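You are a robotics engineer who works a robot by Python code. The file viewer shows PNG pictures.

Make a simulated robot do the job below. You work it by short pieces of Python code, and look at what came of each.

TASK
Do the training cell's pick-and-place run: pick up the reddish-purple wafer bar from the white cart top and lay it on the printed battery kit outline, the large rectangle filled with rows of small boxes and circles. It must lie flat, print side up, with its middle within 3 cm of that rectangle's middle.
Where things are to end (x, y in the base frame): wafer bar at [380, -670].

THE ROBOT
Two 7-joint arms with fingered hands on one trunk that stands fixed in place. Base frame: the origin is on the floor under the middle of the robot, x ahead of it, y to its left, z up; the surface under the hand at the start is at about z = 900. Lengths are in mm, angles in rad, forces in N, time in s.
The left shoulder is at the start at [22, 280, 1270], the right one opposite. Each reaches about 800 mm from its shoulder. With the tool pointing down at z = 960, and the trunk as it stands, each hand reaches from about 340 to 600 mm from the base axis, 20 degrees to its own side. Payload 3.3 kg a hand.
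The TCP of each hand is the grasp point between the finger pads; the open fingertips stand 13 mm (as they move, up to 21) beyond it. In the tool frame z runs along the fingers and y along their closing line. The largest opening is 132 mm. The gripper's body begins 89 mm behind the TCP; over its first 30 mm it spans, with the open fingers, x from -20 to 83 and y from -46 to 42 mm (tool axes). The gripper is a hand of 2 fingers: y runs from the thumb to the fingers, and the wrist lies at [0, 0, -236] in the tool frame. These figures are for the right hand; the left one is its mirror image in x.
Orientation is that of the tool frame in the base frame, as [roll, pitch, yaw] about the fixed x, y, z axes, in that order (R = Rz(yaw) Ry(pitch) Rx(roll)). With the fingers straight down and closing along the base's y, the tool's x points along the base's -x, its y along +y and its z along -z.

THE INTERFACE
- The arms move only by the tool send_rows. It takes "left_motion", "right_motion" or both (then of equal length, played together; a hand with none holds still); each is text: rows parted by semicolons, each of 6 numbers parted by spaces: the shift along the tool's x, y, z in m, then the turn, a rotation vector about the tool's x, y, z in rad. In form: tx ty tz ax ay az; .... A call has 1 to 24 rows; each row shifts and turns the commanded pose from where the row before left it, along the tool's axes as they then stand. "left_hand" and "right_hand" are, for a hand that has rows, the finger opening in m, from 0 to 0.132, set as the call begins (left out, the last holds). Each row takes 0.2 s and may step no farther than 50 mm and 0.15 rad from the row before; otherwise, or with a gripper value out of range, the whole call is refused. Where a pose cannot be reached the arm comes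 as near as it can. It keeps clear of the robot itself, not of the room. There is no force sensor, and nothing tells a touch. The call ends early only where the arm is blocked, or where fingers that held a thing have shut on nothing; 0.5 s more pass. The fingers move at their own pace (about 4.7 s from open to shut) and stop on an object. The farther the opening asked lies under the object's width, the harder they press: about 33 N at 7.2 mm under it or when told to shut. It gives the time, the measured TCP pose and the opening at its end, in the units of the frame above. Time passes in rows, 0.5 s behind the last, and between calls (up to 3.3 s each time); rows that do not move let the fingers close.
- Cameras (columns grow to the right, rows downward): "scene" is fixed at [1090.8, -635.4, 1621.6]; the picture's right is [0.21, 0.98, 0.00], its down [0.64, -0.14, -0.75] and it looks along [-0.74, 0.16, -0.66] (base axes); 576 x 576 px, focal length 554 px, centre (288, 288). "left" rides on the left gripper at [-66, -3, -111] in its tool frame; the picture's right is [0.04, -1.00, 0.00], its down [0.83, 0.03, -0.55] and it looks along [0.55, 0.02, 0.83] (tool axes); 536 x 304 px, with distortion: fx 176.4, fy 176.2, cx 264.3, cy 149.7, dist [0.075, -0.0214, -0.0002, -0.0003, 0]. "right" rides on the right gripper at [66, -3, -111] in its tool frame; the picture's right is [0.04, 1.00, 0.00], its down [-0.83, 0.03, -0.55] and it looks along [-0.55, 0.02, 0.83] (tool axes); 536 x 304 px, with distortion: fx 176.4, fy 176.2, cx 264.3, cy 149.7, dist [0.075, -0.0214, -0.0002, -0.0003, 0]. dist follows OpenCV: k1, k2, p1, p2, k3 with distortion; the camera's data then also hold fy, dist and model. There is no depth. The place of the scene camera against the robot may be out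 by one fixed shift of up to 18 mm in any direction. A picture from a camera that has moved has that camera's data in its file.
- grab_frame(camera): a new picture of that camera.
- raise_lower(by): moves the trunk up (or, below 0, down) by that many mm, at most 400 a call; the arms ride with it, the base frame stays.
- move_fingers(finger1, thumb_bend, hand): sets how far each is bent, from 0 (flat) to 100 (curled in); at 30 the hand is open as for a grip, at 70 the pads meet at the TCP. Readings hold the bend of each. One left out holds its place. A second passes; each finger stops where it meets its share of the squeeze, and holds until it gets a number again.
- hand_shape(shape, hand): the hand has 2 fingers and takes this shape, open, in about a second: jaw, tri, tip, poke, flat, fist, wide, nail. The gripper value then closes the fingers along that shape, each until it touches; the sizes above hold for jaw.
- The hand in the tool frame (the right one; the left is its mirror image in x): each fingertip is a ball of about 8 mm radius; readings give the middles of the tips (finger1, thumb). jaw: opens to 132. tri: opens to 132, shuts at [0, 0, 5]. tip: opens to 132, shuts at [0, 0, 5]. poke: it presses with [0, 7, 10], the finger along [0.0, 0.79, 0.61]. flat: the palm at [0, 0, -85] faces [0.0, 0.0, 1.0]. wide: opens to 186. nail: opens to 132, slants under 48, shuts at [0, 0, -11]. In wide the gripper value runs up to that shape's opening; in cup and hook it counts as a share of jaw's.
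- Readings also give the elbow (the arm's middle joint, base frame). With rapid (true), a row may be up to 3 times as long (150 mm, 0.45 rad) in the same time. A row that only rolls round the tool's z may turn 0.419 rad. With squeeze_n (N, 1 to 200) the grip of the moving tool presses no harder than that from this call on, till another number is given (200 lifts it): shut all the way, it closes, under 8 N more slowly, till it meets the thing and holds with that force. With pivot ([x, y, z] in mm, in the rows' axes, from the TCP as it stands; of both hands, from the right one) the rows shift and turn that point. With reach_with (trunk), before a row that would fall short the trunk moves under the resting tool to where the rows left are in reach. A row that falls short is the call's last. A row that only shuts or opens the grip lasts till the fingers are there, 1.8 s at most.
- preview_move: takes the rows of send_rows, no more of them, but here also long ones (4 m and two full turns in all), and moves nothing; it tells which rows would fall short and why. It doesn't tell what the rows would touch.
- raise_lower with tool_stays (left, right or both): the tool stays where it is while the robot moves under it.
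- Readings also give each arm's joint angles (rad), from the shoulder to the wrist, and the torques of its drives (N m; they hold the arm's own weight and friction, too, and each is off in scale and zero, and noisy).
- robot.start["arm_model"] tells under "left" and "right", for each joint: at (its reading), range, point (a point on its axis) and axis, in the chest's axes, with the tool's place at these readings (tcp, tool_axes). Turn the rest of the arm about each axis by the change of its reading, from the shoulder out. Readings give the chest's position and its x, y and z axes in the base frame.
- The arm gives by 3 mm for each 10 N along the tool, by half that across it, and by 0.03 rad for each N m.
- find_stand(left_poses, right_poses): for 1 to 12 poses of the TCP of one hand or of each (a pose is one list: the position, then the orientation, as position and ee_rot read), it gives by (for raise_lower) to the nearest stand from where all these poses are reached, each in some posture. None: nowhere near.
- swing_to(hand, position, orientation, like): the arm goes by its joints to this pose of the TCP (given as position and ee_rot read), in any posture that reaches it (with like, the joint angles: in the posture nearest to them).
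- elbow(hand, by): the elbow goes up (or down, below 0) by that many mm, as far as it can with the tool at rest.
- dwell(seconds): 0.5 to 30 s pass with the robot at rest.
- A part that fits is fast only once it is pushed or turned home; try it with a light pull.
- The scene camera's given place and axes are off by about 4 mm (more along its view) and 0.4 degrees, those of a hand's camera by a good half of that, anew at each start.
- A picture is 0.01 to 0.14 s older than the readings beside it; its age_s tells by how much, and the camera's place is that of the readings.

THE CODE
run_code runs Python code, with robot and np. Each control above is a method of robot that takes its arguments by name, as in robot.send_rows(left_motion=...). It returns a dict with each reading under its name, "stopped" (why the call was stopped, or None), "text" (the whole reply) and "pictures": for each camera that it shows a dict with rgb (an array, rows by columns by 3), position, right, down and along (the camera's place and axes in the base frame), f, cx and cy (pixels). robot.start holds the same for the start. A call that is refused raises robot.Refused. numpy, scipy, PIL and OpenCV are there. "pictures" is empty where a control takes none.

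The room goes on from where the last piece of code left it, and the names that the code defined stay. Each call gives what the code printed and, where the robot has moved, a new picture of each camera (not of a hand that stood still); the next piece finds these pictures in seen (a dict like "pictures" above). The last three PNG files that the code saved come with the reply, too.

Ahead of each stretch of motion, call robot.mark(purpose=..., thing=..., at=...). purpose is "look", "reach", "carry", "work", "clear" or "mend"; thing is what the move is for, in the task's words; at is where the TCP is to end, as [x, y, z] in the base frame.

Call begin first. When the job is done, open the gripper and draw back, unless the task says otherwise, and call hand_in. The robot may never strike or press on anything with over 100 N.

Request:
begin()

```text
The code runs in /workdir/runs/start0.
time_s: 0.0
left_position: [283.6, -16.8, 1113.7]
left_ee_rot: [3.14, -0.002, 3.141]
left_gripper_width: 132.2
left_shape: jaw
left_bend: [30.0, 30.0]
left_fingertips: [[-0.3, 73.6, 4.6], [0.4, -75.2, 4.6]]
left_joint angles: [2.253, -0.197, -1.689, 1.639, -1.25, 0.635, -1.241]
left_joint torques: [15.53, 5.6, 4.2, -1.63, 0.01, -0.03, 0.12]
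left_elbow: [240.4, 196.8, 1442.1]
right_position: [377.2, -452.6, 1106.1]
right_ee_rot: [3.141, -0.002, 3.14]
right_gripper_width: 132.0
right_shape: jaw
right_bend: [30.0, 30.0]
right_fingertips: [[-0.2, 74.3, 4.4], [0.8, -73.6, 5.5]]
right_joint angles: [2.229, -0.126, 1.936, 1.653, 1.243, 0.614, 1.63]
right_joint torques: [9.6, -3.18, -2.89, -0.68, -0.04, -0.06, -0.06]
right_elbow: [259.8, -267.8, 1437.8]
trunk travel left (down, up): [-551.0, 209.0]
chest position: [6.1, -2.4, 1269.2]
chest axes: [[0.9999, 0.0002, -0.0139], [-0.0002, 1.0, 0.0016], [0.0139, -0.0016, 0.9999]]
at 0 s; pictures: scene, right, left
```

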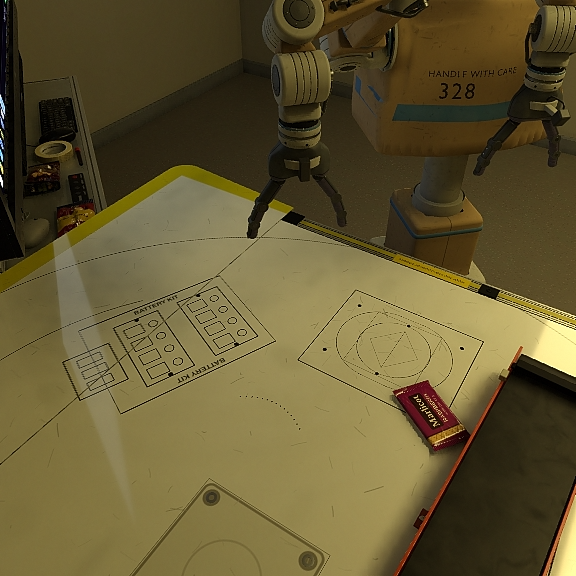

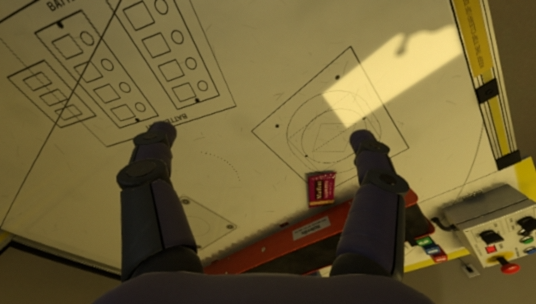

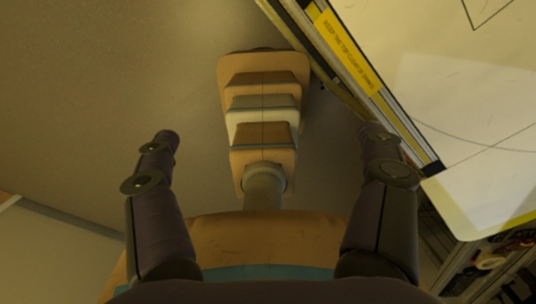

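```python
from PIL import Image
import cv2
S=robot.start
print(S.keys())
P=S['pictures']
for k,p in P.items():
    print(k,{a:b for a,b in p.items() if a!='rgb'})
print(S['arm_model'])
def crop(p,box,s,name):
    im=Image.fromarray(p['rgb']).crop(box); im=im.resize((im.width*s,im.height*s),Image.BICUBIC); im.save(name)
crop(P['scene'],(370,340,530,480),7,'a.png')
crop(P['scene'],(40,250,300,430),4,'b.png')
crop(P['right'],(0,0,536,304),3,'c.png')
```

```text
dict_keys(['stopped', 'text', 'time_s', 'left_position', 'left_ee_rot', 'left_gripper_width', 'left_shape', 'left_bend', 'left_fingertips', 'left_joint angles', 'left_joint torques', 'left_elbow', 'right_position', 'right_ee_rot', 'right_gripper_width', 'right_shape', 'right_bend', 'right_fingertips', 'right_joint angles', 'right_joint torques', 'right_elbow', 'trunk travel left (down, up)', 'chest position', 'chest axes', 'pictures', 'arm_model'])
scene {'position': array([1090.8, -635.4, 1621.6]), 'right': array([0.2135, 0.9769, 0.    ]), 'down': array([ 0.6425, -0.1404, -0.7533]), 'along': array([-0.7359,  0.1608, -0.6577]), 'f': 553.7, 'cx': 288.0, 'cy': 288.0, 'age_s': 0.027}
right {'position': array([ 311.4, -456.3, 1217.3]), 'right': array([-0.0423,  0.9991,  0.0019]), 'down': array([0.834 , 0.0343, 0.5507]), 'along': array([ 0.5501,  0.0248, -0.8347]), 'f': 176.4, 'cx': 264.3, 'cy': 149.7, 'fy': 176.2, 'dist': array([ 0.075 , -0.0214, -0.0002, -0.0003,  0.    ]), 'model': 'radial', 'age_s': 0.044}
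left {'position': array([ 350.7,  -20.8, 1224.3]), 'right': array([-0.0396, -0.9992, -0.0026]), 'down': array([-0.8321,  0.0315,  0.5538]), 'along': array([-0.5533,  0.024 , -0.8326]), 'f': 176.4, 'cx': 264.3, 'cy': 149.7, 'fy': 176.2, 'dist': array([ 0.075 , -0.0214, -0.0002, -0.0003,  0.    ]), 'model': 'radial', 'age_s': 0.035}
{'left': {'at': [2.25287, -0.19687, -1.6893, 1.63817, -1.25018, 0.6346, -1.24075], 'range': [[-1.15192, 2.96706], [-0.40143, 2.56563], [-2.56563, 2.56563], [0.03491, 2.51327], [-1.46608, 1.46608], [-2.00713, 2.00713], [-3.00197, 3.00197]], 'point': [[15.5, 216.2, 0.6], [15.5, 282.3, 0.5], [81.8, 265.3, 54.7], [234.4, 198.0, 175.4], [230.7, 0.8, 142.1], [271.3, -12.9, 85.8], [272.2, -13.0, 30.8]], 'axis': [[0.0, -1.0, 0.0016], [-0.6332, 0.0013, 0.774], [-0.7591, 0.1946, -0.6212], [0.6466, 0.1148, -0.7541], [-0.7523, 0.2598, -0.6055], [0.3238, 0.9461, 0.0037], [-0.0162, 0.0016, 0.9999]], 'slides': [False, False, False, False, False, False, False], 'tcp': [275.1, -13.3, -150.5], 'tool_axes': [[-0.9999, -0.0003, -0.0162], [-0.0003, 1.0, -0.0016], [0.0162, -0.0016, -0.9999]]}, 'right': {'at': [2.22861, -0.12497, 1.93557, 1.65248, 1.24302, 0.61488, 1.63031], 'range': [[-1.15192, 2.96706], [-0.40143, 2.56563], [-2.56563, 2.56563], [0.03491, 2.51327], [-1.46608, 1.46608], [-2.00713, 2.00713], [-3.00197, 3.00197]], 'point': [[15.5, -212.1, 1.3], [15.5, -278.2, 1.4], [83.9, -267.2, 54.6], [252.3, -267.8, 172.9], [323.9, -451.4, 138.6], [365.6, -449.1, 81.4], [366.5, -449.2, 26.4]], 'axis': [[0.0, -1.0, 0.0016], [0.6141, -0.0013, -0.7892], [0.783, 0.1257, 0.6091], [0.5386, 0.3528, -0.7652], [0.8058, 0.0496, 0.5901], [-0.0597, 0.9982, -0.0024], [0.0163, -0.0015, -0.9999]], 'slides': [False, False, False, False, False, False, False], 'tcp': [369.4, -449.4,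 -154.9], 'tool_axes': [[-0.9999, -0.0003, -0.0163], [-0.0002, 1.0, -0.0015], [0.0163, -0.0015, -0.9999]]}}
at 0 s; pictures: a.png, b.png, c.png
```

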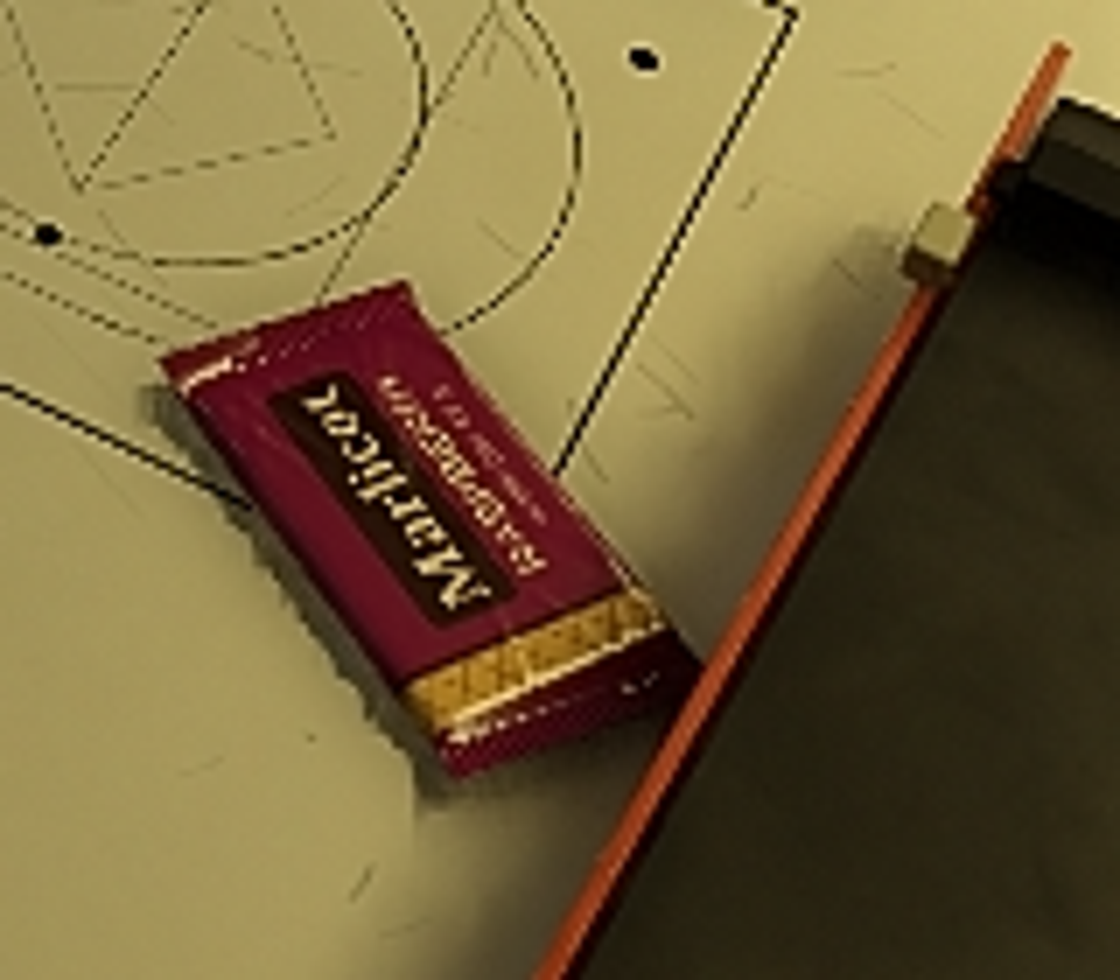

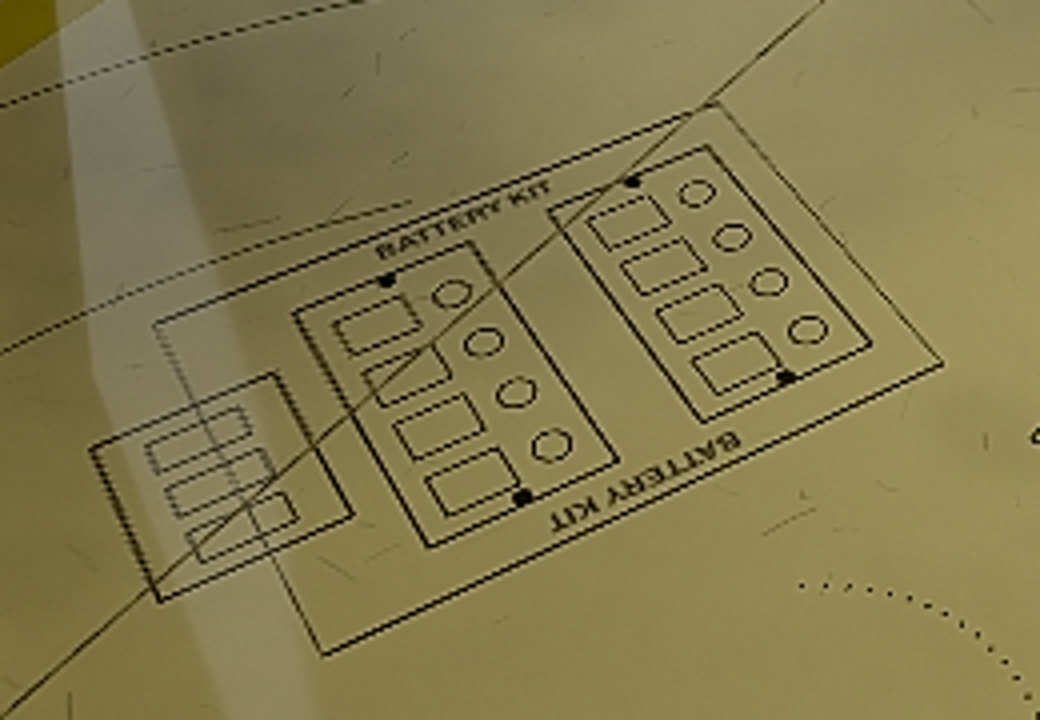

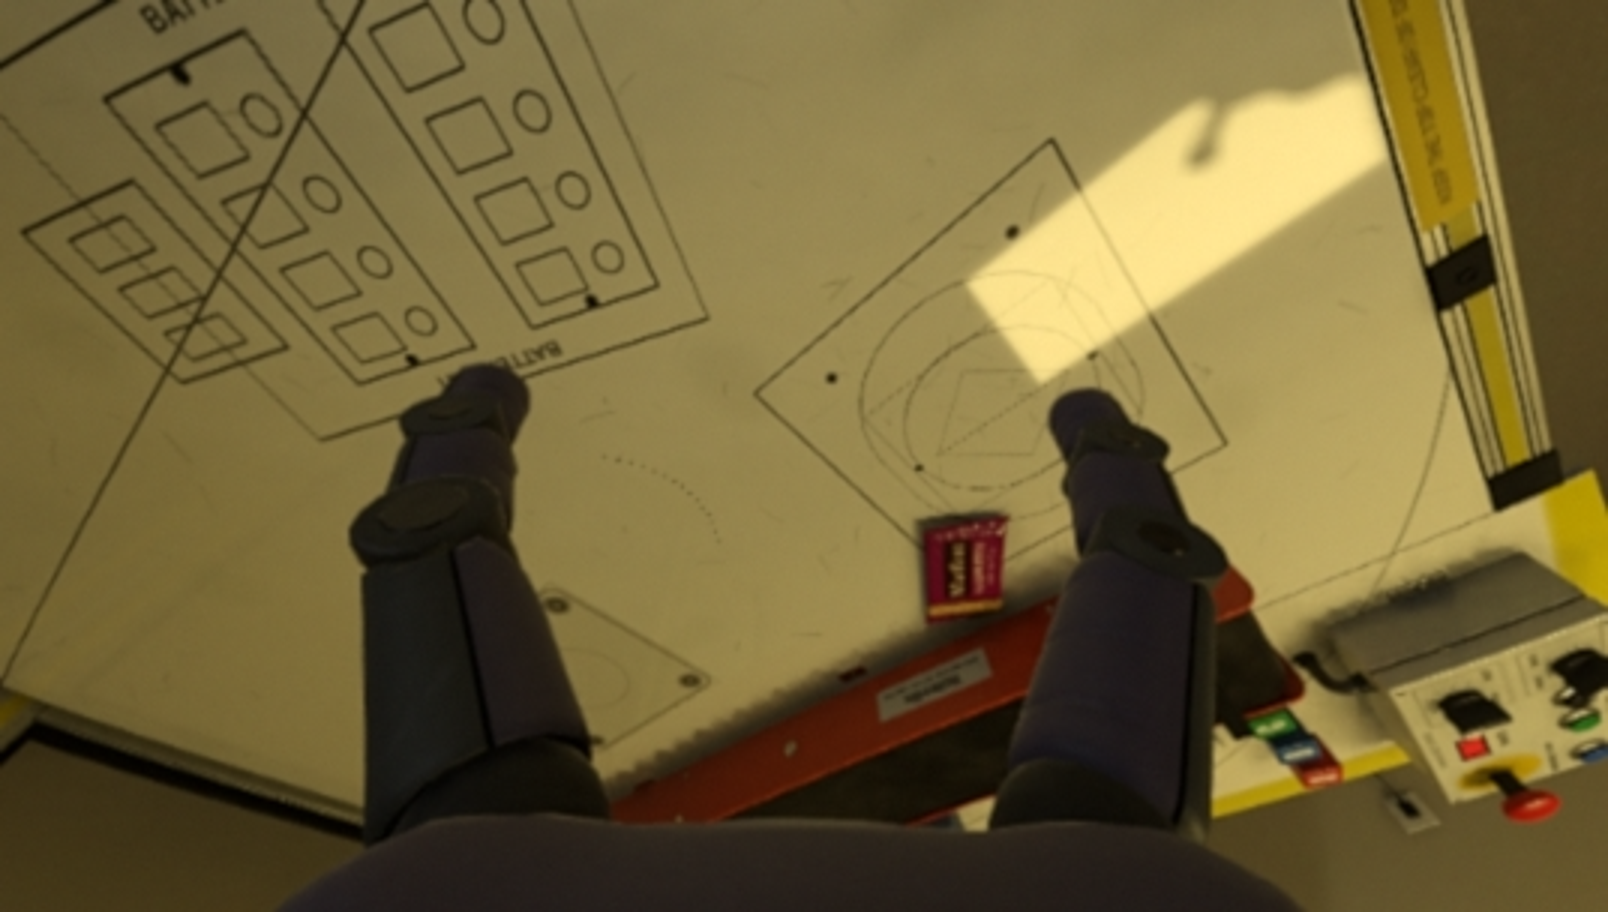

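```python
def ray(p,u,v):
    if 'dist' in p:
        K=np.array([[p['f'],0,p['cx']],[0,p['fy'],p['cy']],[0,0,1]])
        x,y=cv2.undistortPointsIter(np.array([[[u,v]]],float),K,np.array(p['dist']),None,None,(3,100,1e-9))[0,0]
    else:
        x,y=(u-p['cx'])/p['f'],(v-p['cy'])/p['f']
    d=x*p['right']+y*p['down']+p['along']; return np.array(p['position']),d/np.linalg.norm(d)
def onz(p,u,v,z):
    o,d=ray(p,u,v); return o+d*(z-o[2])/d[2]
def tri(*rs):
    A=np.zeros((3,3));b=np.zeros(3)
    for o,d in rs:
        M=np.eye(3)-np.outer(d,d);A+=M;b+=M@o
    X=np.linalg.solve(A,b)
    return X.round(1),[round(float(np.linalg.norm(np.cross(X-o,d))),1) for o,d in rs]
def proj(p,X):
    X=np.atleast_2d(X)-p['position']
    c=np.stack([X@p['right'],X@p['down'],X@p['along']],1)
    K=np.array([[p['f'],0,p['cx']],[0,p.get('fy',p['f']),p['cy']],[0,0,1]])
    return cv2.projectPoints(c,np.zeros(3),np.zeros(3),K,np.array(p.get('dist',np.zeros(5))))[0][:,0]
sc,rc=P['scene'],P['right']
pairs=[((298.5,360),(755,393)),((356,290),(1053,139)),((370+797/7,340+12/7),(1226,443)),((40+944/4,250+364/4),(708,318)),((40+324/4,250+656/4),(322,440)),((40+386/4,250+281/4),(180,72)),((40+523/4,250+497/4),(411,360)),((40+786/4,250+377/4),(591,301)),((40+90/4,250+450/4),(23,232)),((370+48/7,340+235/7),(919,467))]
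for a,b in pairs:
    print(tri(ray(sc,*a),ray(rc,b[0]/3,b[1]/3)), onz(sc,*a,900).round(1), onz(rc,b[0]/3,b[1]/3,900).round(1))
cs=[onz(sc,40+u/4,250+v/4,900) for u,v in [(153,325),(718,101),(944,364),(324,656)]]
print(np.round(cs),np.mean(cs,0))
print('bar')
for a,b in [((160,358),(921,522)),((408,281),(1008,516)),((455,780),(927,624)),((402,690),(927,609)),((625,590),(1001,600))]:
    a=(370+a[0]/7,340+a[1]/7)
    print(tri(ray(sc,*a),ray(rc,b[0]/3,b[1]/3)), onz(sc,*a,910).round(1), onz(rc,b[0]/3,b[1]/3,910).round(1))
crop(rc,(280,150,440,250),8,'a.png')
crop(sc,(380,320,576,576),4,'b.png')
```

```text
(array([ 474.4, -478. ,  902.4]), [4.1, 4.1]) [ 471.7 -481.6  900. ] [ 476.5 -474.2  900. ]
(array([ 326.7, -330.2,  909.2]), [2.7, 2.7]) [ 317.9 -329.2  900. ] [ 327.2 -323.4  900. ]
(array([ 502.2, -150.6,  902. ]), [0.3, 0.3]) [ 500.3 -148.9  900. ] [ 503.3 -149.2  900. ]
(array([ 424. , -506.9,  903.5]), [4.5, 4.5]) [ 419.4 -510.6  900. ] [ 426.2 -503.   900. ]
(array([ 526. , -774.6,  899.7]), [6.0, 6.0]) [ 521.5 -779.7  900. ] [ 526.3 -766.8  900. ]
(array([ 318.9, -748.7,  900. ]), [6.1, 6.1]) [ 312.3 -753.3  900. ] [ 321.5 -741.4  900. ]
(array([ 461.9, -693.9,  901.2]), [5.4, 5.4]) [ 456.7 -698.7  900. ] [ 463.5 -688.8  900. ]
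(array([ 417.3, -576.2,  902.5]), [5.1, 5.1]) [ 412.2 -580.7  900. ] [ 419.4 -572.   900. ]
(array([ 396.6, -874.1,  899.5]), [5.8, 5.8]) [ 390.7 -878.7  900. ] [ 398.1 -865.2  900. ]
(array([ 530.3, -357.5,  902. ]), [2.7, 2.7]) [ 529.3 -359.6  900. ] [ 532.4 -354.   900. ]
[[ 319. -857.  900.]
 [ 215. -587.  900.]
 [ 419. -511.  900.]
 [ 522. -780.  900.]] [ 368.70904062 -683.56252129  900.        ]
bar
(array([ 576.5, -348.4,  909.3]), [1.6, 1.6]) [ 577.4 -350.4  910. ] [ 576.4 -346.9  910. ]
(array([ 567.6, -284.2,  909.4]), [1.0, 1.0]) [ 568.4 -285.6  910. ] [ 567.4 -283.5  910. ]
(array([ 693.3, -324.8,  908.4]), [3.4, 3.4]) [ 694.9 -329.2  910. ] [ 693.  -321.8  910. ]
(array([ 671.8, -328.4,  910.5]), [2.8, 2.8]) [ 672.2 -331.3  910. ] [ 673.7 -325.2  910. ]
(array([ 657.5, -269.7,  909.8]), [3.6, 3.6]) [ 658.9 -273.8  910. ] [ 659.  -265.7  910. ]
at 0 s; pictures: a.png, b.png
```

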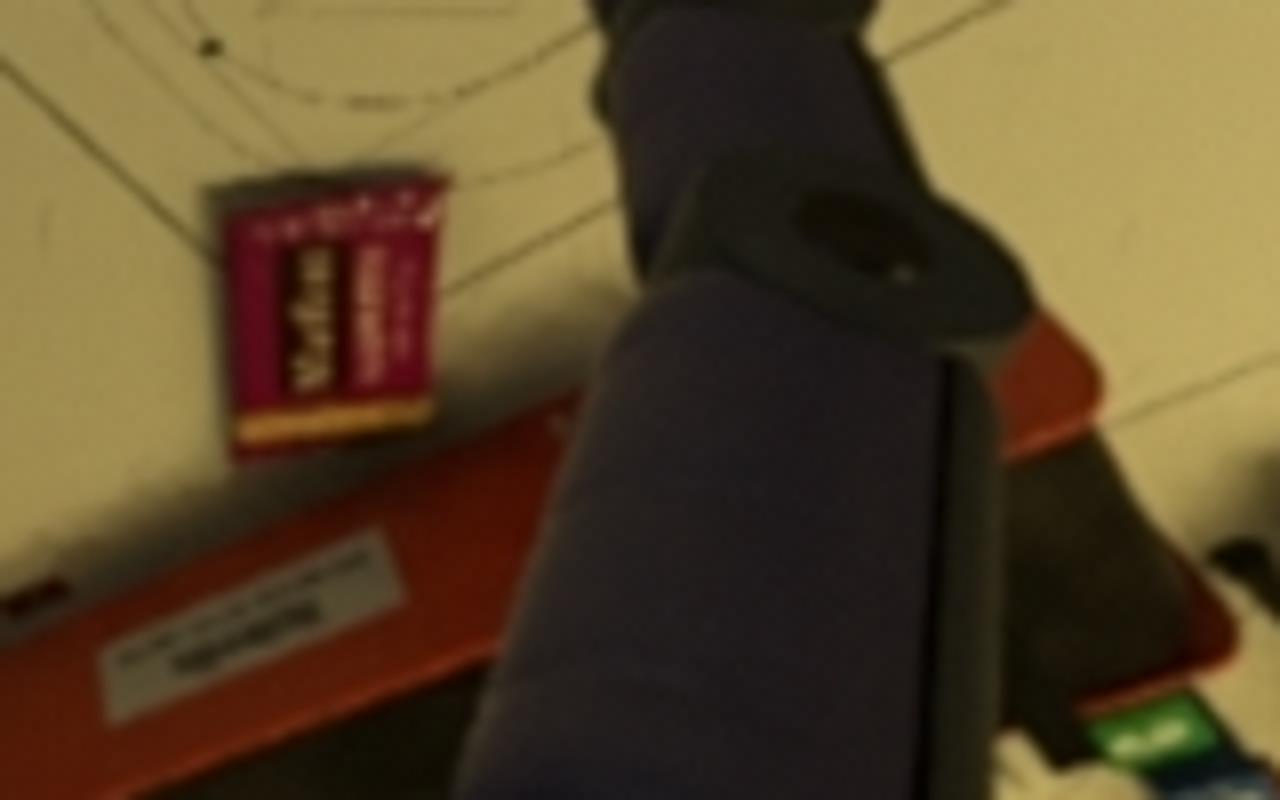

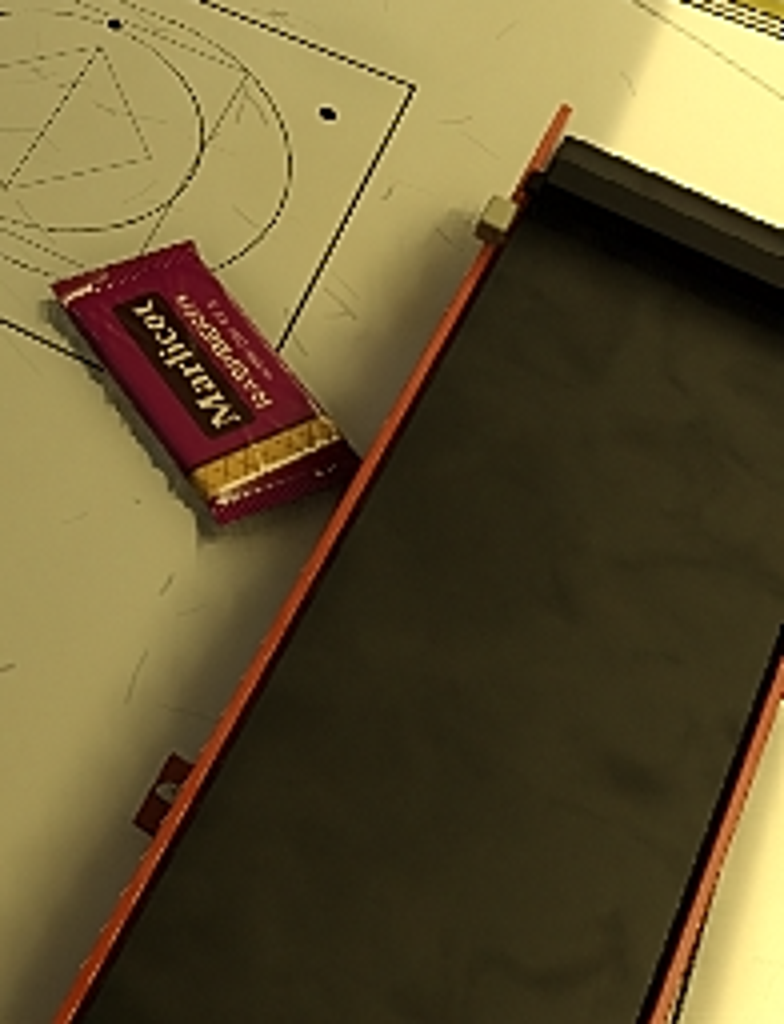

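```python
o,d1=ray(sc,380+566/4,320+106/4);_,d2=ray(sc,380+65/4,320+1020/4)
n=np.cross(d1,d2)
for u,v in [(1090,420),(1005,460),(490,650),(130,795)]:
    o2,d=ray(rc,280+u/8,150+v/8)
    print((o2+d*((o-o2)@n)/(d@n)).round(1))
print('bottom')
for u,v in [(575,395),(300,515),(0,655),(1040,315)]:
    print(onz(rc,280+u/8,150+v/8,900).round(),onz(rc,280+u/8,150+v/8,915).round())
print('foot',onz(rc,280+35/8,150+597/8,902).round(),onz(sc,380+155/4,320+790/4,902).round())
from scipy.spatial.transform import Rotation as Rot
def Rdown(yaw,tilt=0):
    # tilt>0: fingers lean toward local +x (away from robot)
    return Rot.from_euler('z',yaw)*Rot.from_euler('y',-tilt)*Rot.from_euler('xyz',[np.pi,0,np.pi])
def pose(p,R): return list(map(float,p))+list(map(float,R.as_euler('xyz')))
for tilt in [0,0.2,0.35]:
  for yaw2 in [10,-20,-70]:
    ps=[pose([620,-305,912],Rdown(np.radians(10),tilt)),pose([620,-305,1000],Rdown(np.radians(10),tilt)),pose([380,-670,912],Rdown(np.radians(yaw2),tilt))]
    print(tilt,yaw2,robot.find_stand(right_poses=ps)['text'])
```

```text
[ 583.8 -146.2  973.6]
[ 597.5 -161.3  975.4]
[ 688.6 -263.1  974.3]
[ 771.2 -355.2  974.8]
bottom
[ 665. -214.  900.] [ 648. -226.  915.]
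[ 731. -289.  900.] [ 711. -297.  915.]
[ 819. -386.  900.] [ 795. -390.  915.]
[621. -89. 900.] [ 607. -107.  915.]
foot [ 779. -377.  902.] [ 780. -388.  902.]
0 10 by: None
0 -20 by: None
0 -70 by: None
0.2 10 by: None
0.2 -20 by: None
0.2 -70 by: None
0.35 10 by: -100.0
0.35 -20 by: -100.0
0.35 -70 by: -100.0
at 0 s; pictures: scene
```

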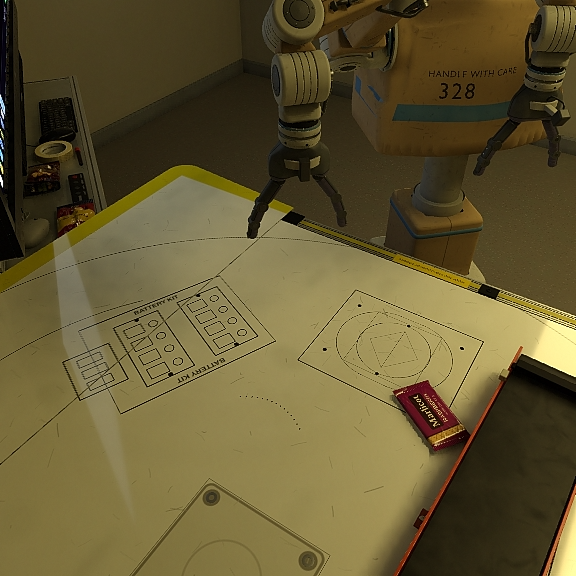

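```python
from scipy.optimize import least_squares
M=S['arm_model']['right']
at=np.array(M['at']);rng=np.array(M['range']);pts=np.array(M['point']);ax=np.array(M['axis'])
C0=np.array(S['chest position']);CA=np.array(S['chest axes']).T
def fk(q,dz=0):
    R=np.eye(3);t=np.zeros(3);J=[]
    for i in range(7):
        J.append(CA@(R@pts[i]+t)+C0+[0,0,dz])
        Ri=Rot.from_rotvec(ax[i]/np.linalg.norm(ax[i])*(q[i]-at[i])).as_matrix()
        t=t+R@(pts[i]-Ri@pts[i]);R=R@Ri
    return CA@(R@np.array(M['tcp'])+t)+C0+[0,0,dz],CA@R@np.array(M['tool_axes']).T,np.array(J)
print(fk(at)[0])
for e in [0.035,0.3,0.5,0.7,0.9,1.2,1.65]:
    q=at.copy();q[3]=e;J=fk(q)[2];print(e,np.linalg.norm(J[5]-J[1]).round())
sh=fk(at)[2][1];print(sh)
for dz in [0,-60,-120]:
  for tilt in [0.2,0.3,0.35,0.4,0.45,0.5]:
    R=Rdown(np.radians(10),tilt); tip=np.array([626,-304,909]); p=tip-R.apply([0,0,13]); w=p-R.apply([0,0,236])
    print(dz,tilt,np.linalg.norm(w-sh-[0,0,dz]).round())
def cur(r): return np.array(r['right_position'],float),Rot.from_euler('xyz',r['right_ee_rot'])
def rows_from(p0,R0,poses):
    out=[]
    for p,R in poses:
        t=R0.inv().apply(np.array(p)-p0)/1000;a=(R0.inv()*R).as_rotvec()
        out.append(' '.join('%.5f'%x for x in list(t)+list(a)));p0,R0=np.array(p),R
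    return '; '.join(out)
p0,R0=cur(S)
for tilt in [0.3,0.35,0.4,0.45,0.5]:
    R=Rdown(np.radians(10),tilt); p=np.array([626,-304,909])-R.apply([0,0,13])
    R2=Rdown(np.radians(-20),tilt); p2=np.array([378,-670,909])-R2.apply([0,0,13])
    print(tilt,robot.preview_move(right_motion=rows_from(p0,R0,[(p-R.apply([0,0,80]),R),(p,R),(p+[-20,-10,80],R),(p2+[0,0,60],R2),(p2,R2)]))['text'])
```

```text
[ 373.39983 -451.47828 1108.46179]
0.035 517.0
0.3 519.0
0.5 515.0
0.7 505.0
0.9 491.0
1.2 461.0
1.65 398.0
[  21.67355 -280.59914 1269.93929]
0 0.2 569.0
0 0.3 547.0
0 0.35 537.0
0 0.4 527.0
0 0.45 518.0
0 0.5 509.0
-60 0.2 559.0
-60 0.3 537.0
-60 0.35 526.0
-60 0.4 515.0
-60 0.45 505.0
-60 0.5 496.0
-120 0.2 557.0
-120 0.3 533.0
-120 0.35 522.0
-120 0.4 511.0
-120 0.45 500.0
-120 0.5 489.0
0.3 every row is in reach
right fingertips at the last pose, as now bent (base frame): [[401.0, -599.0, 918.0], [351.0, -738.0, 918.0]]
0.35 every row is in reach
right fingertips at the last pose, as now bent (base frame): [[401.0, -599.0, 918.0], [350.0, -738.0, 918.0]]
0.4 every row is in reach
right fingertips at the last pose, as now bent (base frame): [[400.0, -599.0, 918.0], [350.0, -738.0, 918.0]]
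0.45 every row is in reach
right fingertips at the last pose, as now bent (base frame): [[400.0, -598.0, 918.0], [350.0, -738.0, 918.0]]
0.5 every row is in reach
right fingertips at the last pose, as now bent (base frame): [[400.0, -598.0, 917.0], [349.0, -737.0, 917.0]]
at 0 s; pictures: scene
```

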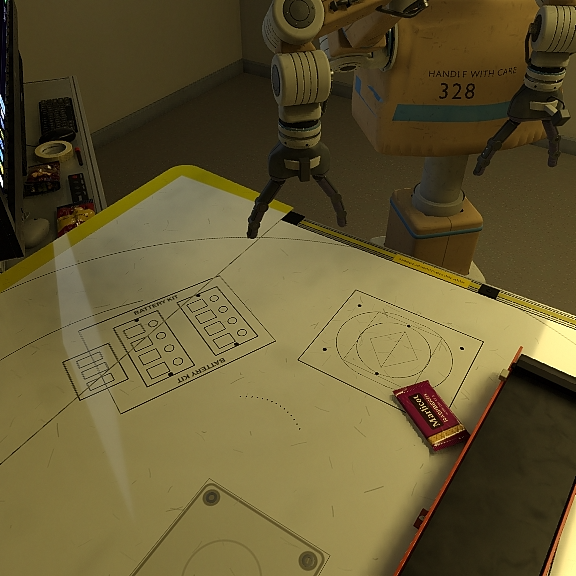

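```python
def ik(p,R,q0,dz=0):
    def f(q):
        a,b,_=fk(q,dz)
        return np.r_[a-p,300*Rot.from_matrix(b@R.as_matrix().T).as_rotvec(),0.5*(q-q0)]
    s=least_squares(f,q0,bounds=(rng[:,0],rng[:,1]));return s.x,np.linalg.norm(s.fun[:6])
for tilt in [0.2,0.25,0.3,0.35,0.4,0.45,0.5]:
    R=Rdown(np.radians(10),tilt); p=np.array([626,-304,909])-R.apply([0,0,13])
    q,e=ik(p,R,at);print(tilt,q.round(2),round(e,1))
    if tilt==0.4:
        for y in [20,10,-20,-45,-69]:
            R2=Rdown(np.radians(y),tilt); p2=np.array([378,-670,909])-R2.apply([0,0,13])
            q2,e=ik(p2,R2,q);print('   ',y,q2.round(2),round(e,1), robot.preview_move(right_motion=rows_from(p0,R0,[(p-R.apply([0,0,80]),R),(p,R),(p+[-20,-10,80],R),(p2+[0,0,60],R2),(p2,R2)]))['text'][:60])
    print(robot.preview_move(right_motion=rows_from(p0,R0,[(p-R.apply([0,0,80]),R),(p,R)]))['text'][:200])
```

```text
0.2 [1.55 0.05 2.57 0.34 0.82 0.71 2.14] 21.9
right hand would fall short: row 1, 2 (row 1: joint 3 at its end (1 is at the shoulder); short by 13.0 mm and 0.017 rad; the last pose is in reach with the trunk moved by -50.0 mm; with reach_with the
0.25 [1.54 0.06 2.57 0.33 0.8  0.68 2.13] 12.3
right hand would fall short: row 2 (row 2: joint 3 at its end (1 is at the shoulder); short by 40.0 mm and 0.0 rad; another posture of the arm reaches the last pose; with reach_with the robot looks fo
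0.3 [1.53 0.06 2.57 0.32 0.79 0.64 2.12] 3.0
every row is in reach
right fingertips at the last pose, as now bent (base frame): [[610.0, -230.0, 919.0], [636.0, -376.0, 919.0]]
0.35 [ 1.63 -0.01  2.57  0.63  0.69  0.47  1.97] 0.0
every row is in reach
right fingertips at the last pose, as now bent (base frame): [[610.0, -230.0, 919.0], [636.0, -376.0, 919.0]]
0.4 [ 1.66 -0.07  2.47  0.76  0.72  0.3   1.99] 0.0
    20 [1.56 0.97 2.46 0.5  1.23 0.37 1.21] 0.0 every row is in reach
right fingertips at the last pose, as 
    10 [1.66 0.81 2.19 0.81 1.21 0.11 1.28] 0.0 every row is in reach
right fingertips at the last pose, as 
    -20 [ 1.78  0.55  2.13  1.28  0.96 -0.06  1.6 ] 0.0 every row is in reach
right fingertips at the last pose, as 
    -45 [ 1.82  0.41  2.19  1.43  0.7  -0.05  2.03] 0.0 every row is in reach
right fingertips at the last pose, as 
    -69 [1.84 0.33 2.28 1.41 0.48 0.11 2.47] 0.0 every row is in reach
right fingertips at the last pose, as 
every row is in reach
right fingertips at the last pose, as now bent (base frame): [[609.0, -230.0, 918.0], [635.0, -376.0, 918.0]]
0.45 [ 1.68 -0.12  2.42  0.88  0.72  0.17  1.98] 0.0
every row is in reach
right fingertips at the last pose, as now bent (base frame): [[609.0, -230.0, 918.0], [635.0, -376.0, 918.0]]
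0.5 [ 1.69 -0.16  2.4   0.98  0.7   0.05  1.95] 0.0
every row is in reach
right fingertips at the last pose, as now bent (base frame): [[609.0, -231.0, 918.0], [635.0, -376.0, 918.0]]
at 0 s; pictures: scene
```

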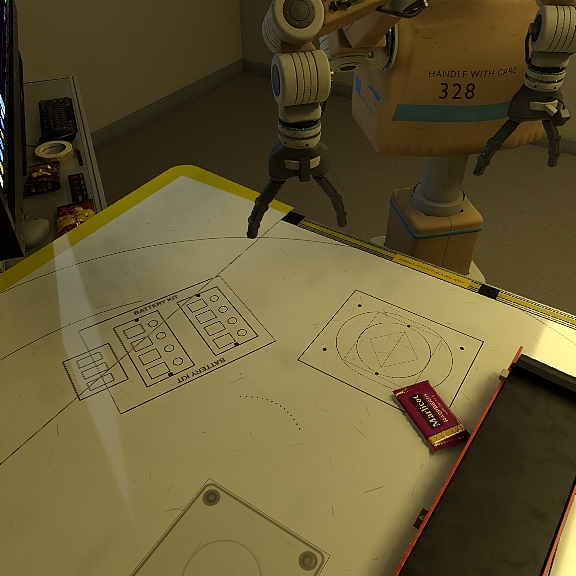

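```python
from scipy.spatial.transform import Slerp
def ease(n): 
    t=np.arange(1,n+1)/n; return t*t*(3-2*t)
def line(p0,R0,p1,R1,n):
    sl=Slerp([0,1],Rot.concatenate([R0,R1]))
    return [(p0+(np.array(p1)-p0)*s,sl(s)) for s in ease(n)]
TILT=0.4
Rg=Rdown(np.radians(10),TILT); pg=np.array([627,-303,910])-Rg.apply([0,0,13])
ph=pg-Rg.apply([0,0,60])
rows=rows_from(p0,R0,line(p0,R0,ph,Rg,12))
pv=robot.preview_move(right_motion=rows)['text'];print(pv)
if pv.startswith('every'):
    robot.mark(purpose='reach',thing='wafer bar',at=[float(x) for x in pg])
    r1=robot.send_rows(right_motion=rows,right_hand=0.088)
    print(ph,r1['text'])
    h1=robot.grab_frame(camera='right')['pictures']['right']
    s1=robot.grab_frame(camera='scene')['pictures']['scene']
    crop(h1,(130,30,400,230),5,'a.png');crop(s1,(330,260,530,480),5,'b.png')
```

```text
every row is in reach
right fingertips at the last pose, as now bent (base frame): [[587.0, -233.0, 975.0], [613.0, -379.0, 975.0]]
[ 599.00433921 -307.93639034  977.23745256] time_s: 3.6
left_position: [283.1, -16.5, 1113.6]
left_ee_rot: [3.14, -0.002, 3.141]
left_gripper_width: 132.2
left_shape: jaw
left_bend: [30.0, 30.0]
left_fingertips: [[-0.3, 73.6, 4.6], [0.4, -75.2, 4.6]]
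left_joint angles: [2.253, -0.199, -1.688, 1.639, -1.251, 0.635, -1.237]
left_joint torques: [15.43, 5.47, 4.19, -1.73, 0.01, -0.03, 0.1]
left_elbow: [242.7, 195.7, 1443.8]
right_position: [597.6, -306.7, 979.9]
right_ee_rot: [-3.141, 0.402, -2.966]
right_gripper_width: 87.7
right_shape: jaw
right_bend: [43.0, 44.0]
right_fingertips: [[-0.7, 51.9, 4.4], [0.3, -54.0, 3.6]]
right_joint angles: [1.864, -0.216, 2.33, 1.124, 0.859, 0.168, 1.955]
right_joint torques: [12.11, -0.41, -2.41, -0.76, -0.17, -0.3, -0.02]
right_elbow: [304.5, -239.4, 1333.8]
right joints allow a turn about the tool's z of: [1.222, -6.283]
trunk travel left (down, up): [-551.0, 209.0]
chest position: [7.0, -1.8, 1270.3]
chest axes: [[0.9999, 0.0, -0.0143], [0.0, 1.0, 0.001], [0.0143, -0.001, 0.9999]]
at 4 s; pictures: scene, right, a.png, b.png
```

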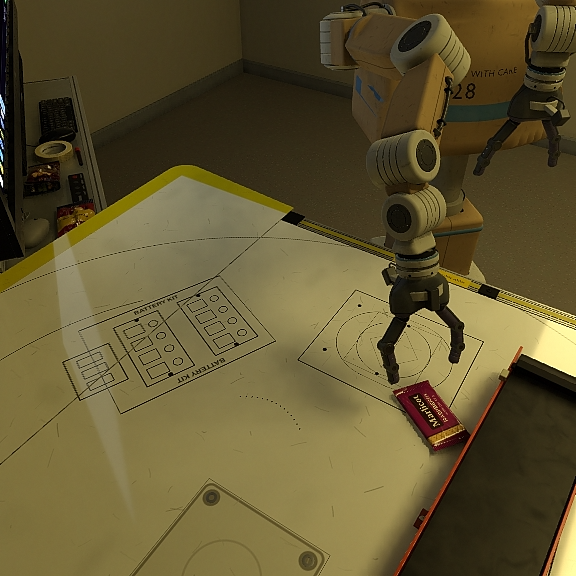

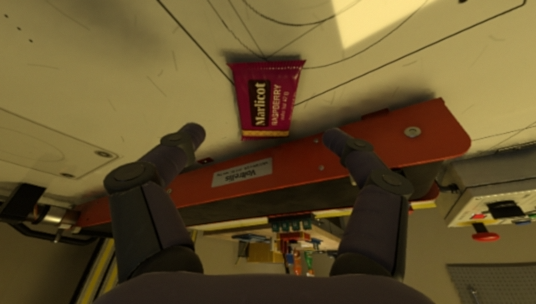

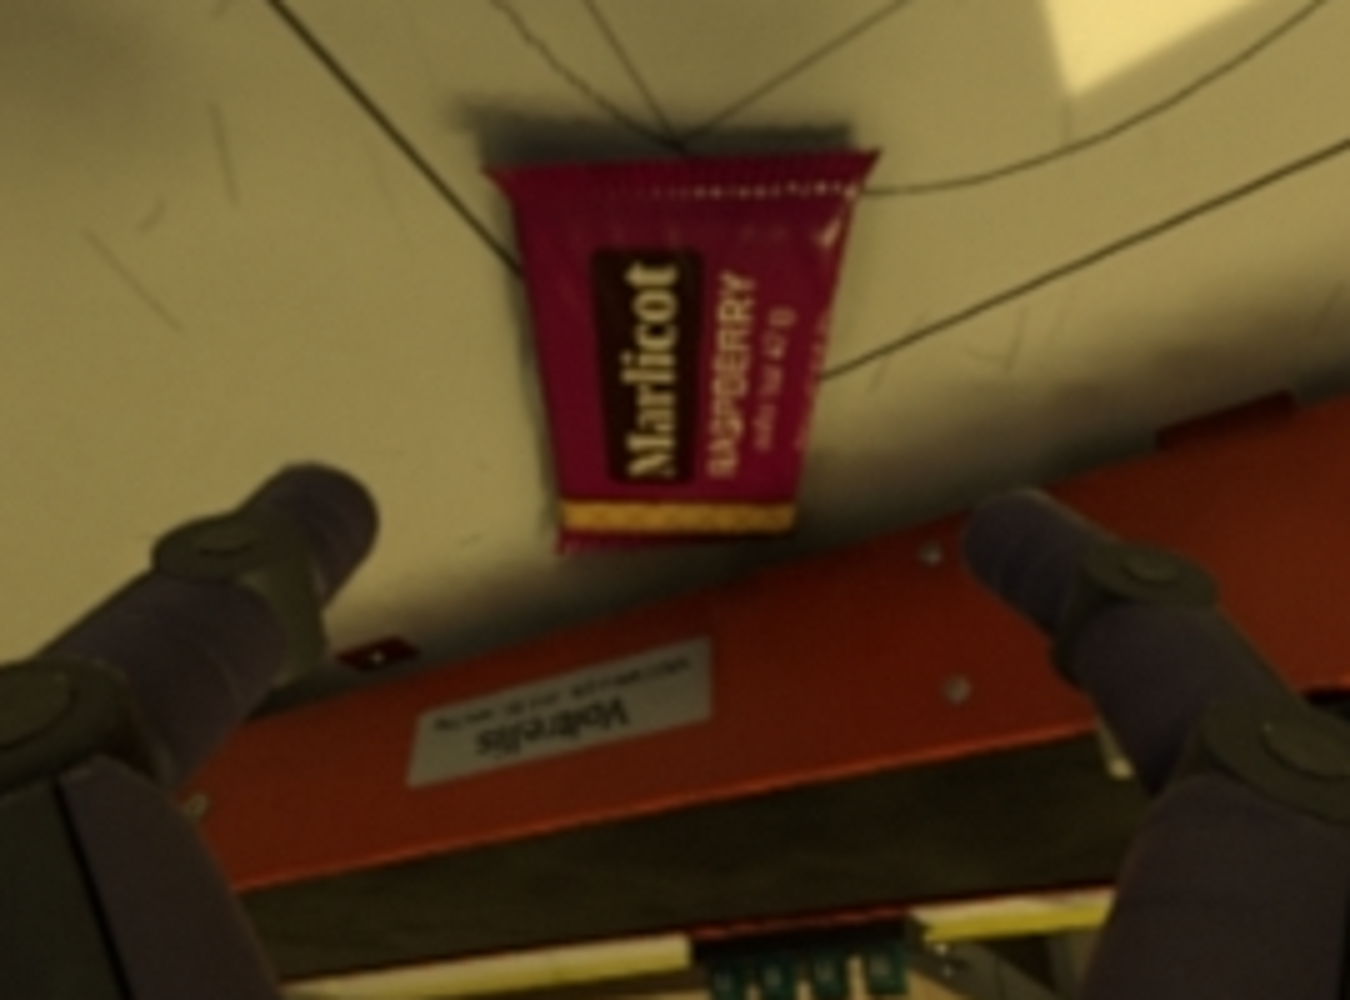

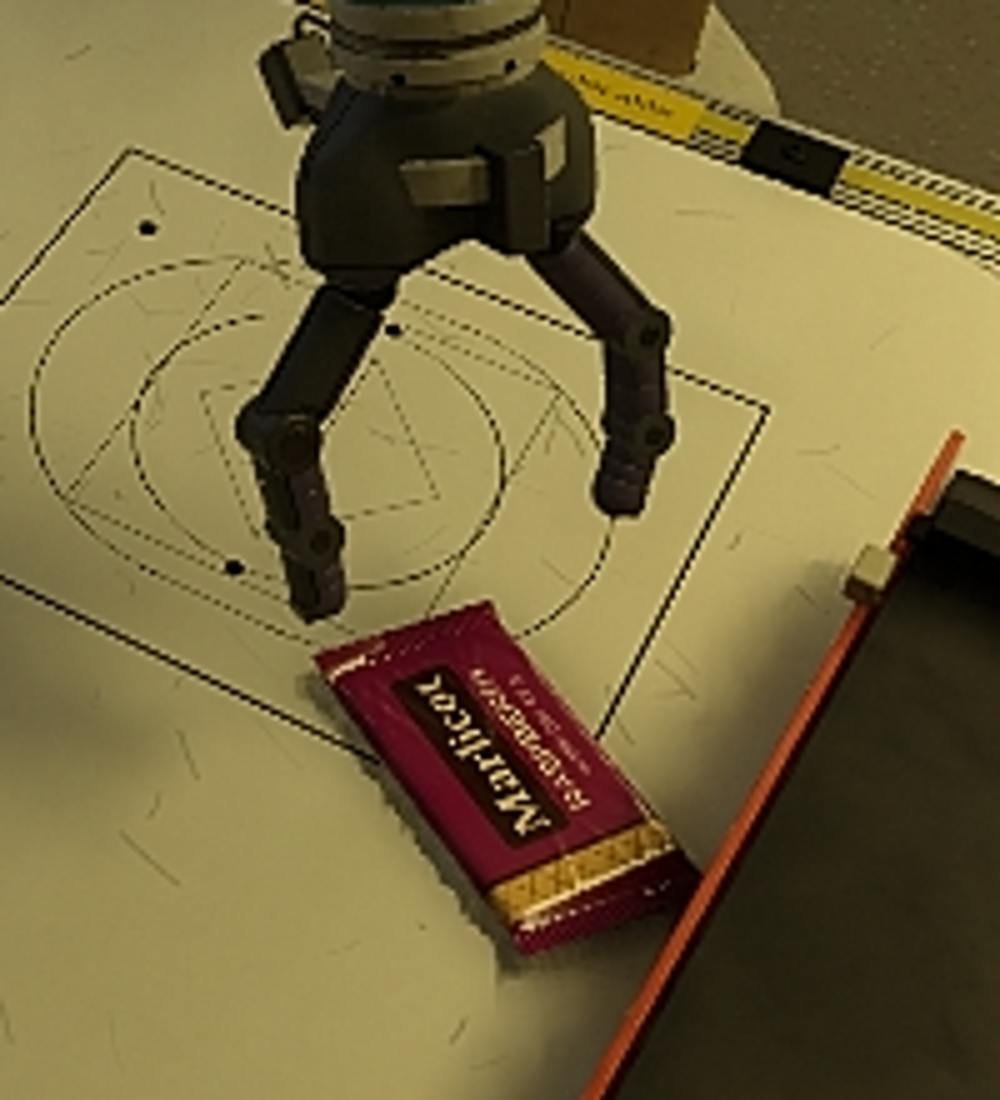

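```python
print({a:b for a,b in h1.items() if a!='rgb'})
def ortho(p,z,x0,x1,y0,y1,s):
    xs=np.arange(x0,x1,1/s);ys=np.arange(y0,y1,1/s)
    X,Y=np.meshgrid(xs,ys,indexing='ij')
    uv=proj(p,np.stack([X.ravel(),Y.ravel(),np.full(X.size,z)],1)).reshape(X.shape+(2,)).astype(np.float32)-0.5
    return cv2.remap(p['rgb'],uv[...,0],uv[...,1],cv2.INTER_CUBIC)
Image.fromarray(np.hstack([ortho(p,912,540,720,-370,-240,4) for p in (sc,rc,h1)])).save('a.png')
crop(h1,(0,0,536,304),3,'b.png')
A=lambda u,v:(370+u/7,340+v/7)
B=lambda u,v:(280+u/8,150+v/8)
Cc=lambda u,v:(130+u/5,30+v/5)
feat={'c1':(A(160,358),B(216,208),Cc(485,169)),'c2':(A(408,281),B(452,176),Cc(881,149)),'c3':(A(455,780),B(231,464),Cc(557,552)),
'l1':(A(267,399),B(279,243),Cc(591,250)),'l2':(A(343,369),B(341,238),Cc(701,248)),'l3':(A(440,630),B(281,396),Cc(611,484)),'l4':(A(513,598),B(345,393),Cc(692,484)),
'b1':(A(404,690),B(238,417),Cc(561,501)),'b2':(A(625,592),B(432,399),Cc(795,506))}
for k,(a,b,c) in feat.items():
    print(k,tri(ray(sc,*a),ray(h1,*c)),tri(ray(rc,*b),ray(h1,*c)))
print('corner',tri(ray(sc,*A(797,12)),ray(h1,525,4)),tri(ray(rc,1226/3,443/3),ray(h1,525,4)))
p1,R1=cur(r1)
for t in r1['right_fingertips']:
    X=p1+R1.apply(t);print(X,(proj(s1,X)-[330,260])*5,(proj(h1,X)-[130,30])*5)
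```

```text
{'position': array([ 494.7, -328.6, 1056.4]), 'right': array([-0.2103,  0.9775, -0.0149]), 'down': array([0.5366, 0.1281, 0.834 ]), 'along': array([ 0.8172,  0.1675, -0.5515]), 'f': 176.4, 'cx': 264.3, 'cy': 149.7, 'fy': 176.2, 'dist': array([ 0.075 , -0.0214, -0.0002, -0.0003,  0.    ]), 'model': 'radial', 'age_s': 0.054}
c1 (array([ 582.5, -347.6,  915.4]), [5.0, 5.0]) (array([ 591.1, -343.5,  902.5]), [1.6, 1.6])
c2 (array([ 568.6, -282.5,  911. ]), [3.3, 3.3]) (array([ 576.1, -275.5,  899. ]), [0.7, 0.7])
c3 (array([ 694.5, -324.3,  909.2]), [4.3, 4.3]) (array([ 698.2, -320.3,  907.1]), [1.1, 1.1])
l1 (array([ 595.9, -327.6,  912.5]), [4.0, 4.0]) (array([ 602.1, -323. ,  904.1]), [1.3, 1.3])
l2 (array([ 591.1, -307.8,  912.6]), [3.6, 3.6]) (array([ 603.2, -301.8,  897.6]), [0.3, 0.3])
l3 (array([ 660.6, -313.8,  911.3]), [3.8, 3.8]) (array([ 666.6, -309.6,  905.9]), [1.4, 1.4])
l4 (array([ 655.9, -294.6,  911.2]), [4.1, 4.1]) (array([ 666.6, -288.3,  902.7]), [0.7, 0.7])
b1 (array([ 672. , -325.8,  909.3]), [4.5, 4.5]) (array([ 677.3, -321.4,  905.5]), [1.2, 1.2])
b2 (array([ 658.4, -268.3,  910.5]), [5.3, 5.3]) (array([ 671.6, -258.1,  899.9]), [1.1, 1.1])
corner (array([ 506.6, -154.1,  907.8]), [0.0, 0.0]) (array([ 507. , -142.8,  895.9]), [1.8, 1.8])
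[ 590.87516804 -255.18525624  976.09634246] [[648.51954558 502.20302474]] [[1019.25894377  559.20083315]]
[ 608.13643131 -359.67610084  976.49906554] [[348.88783643 600.84420305]] [[311.49052046 532.38986235]]
at 4 s; pictures: a.png, b.png
```

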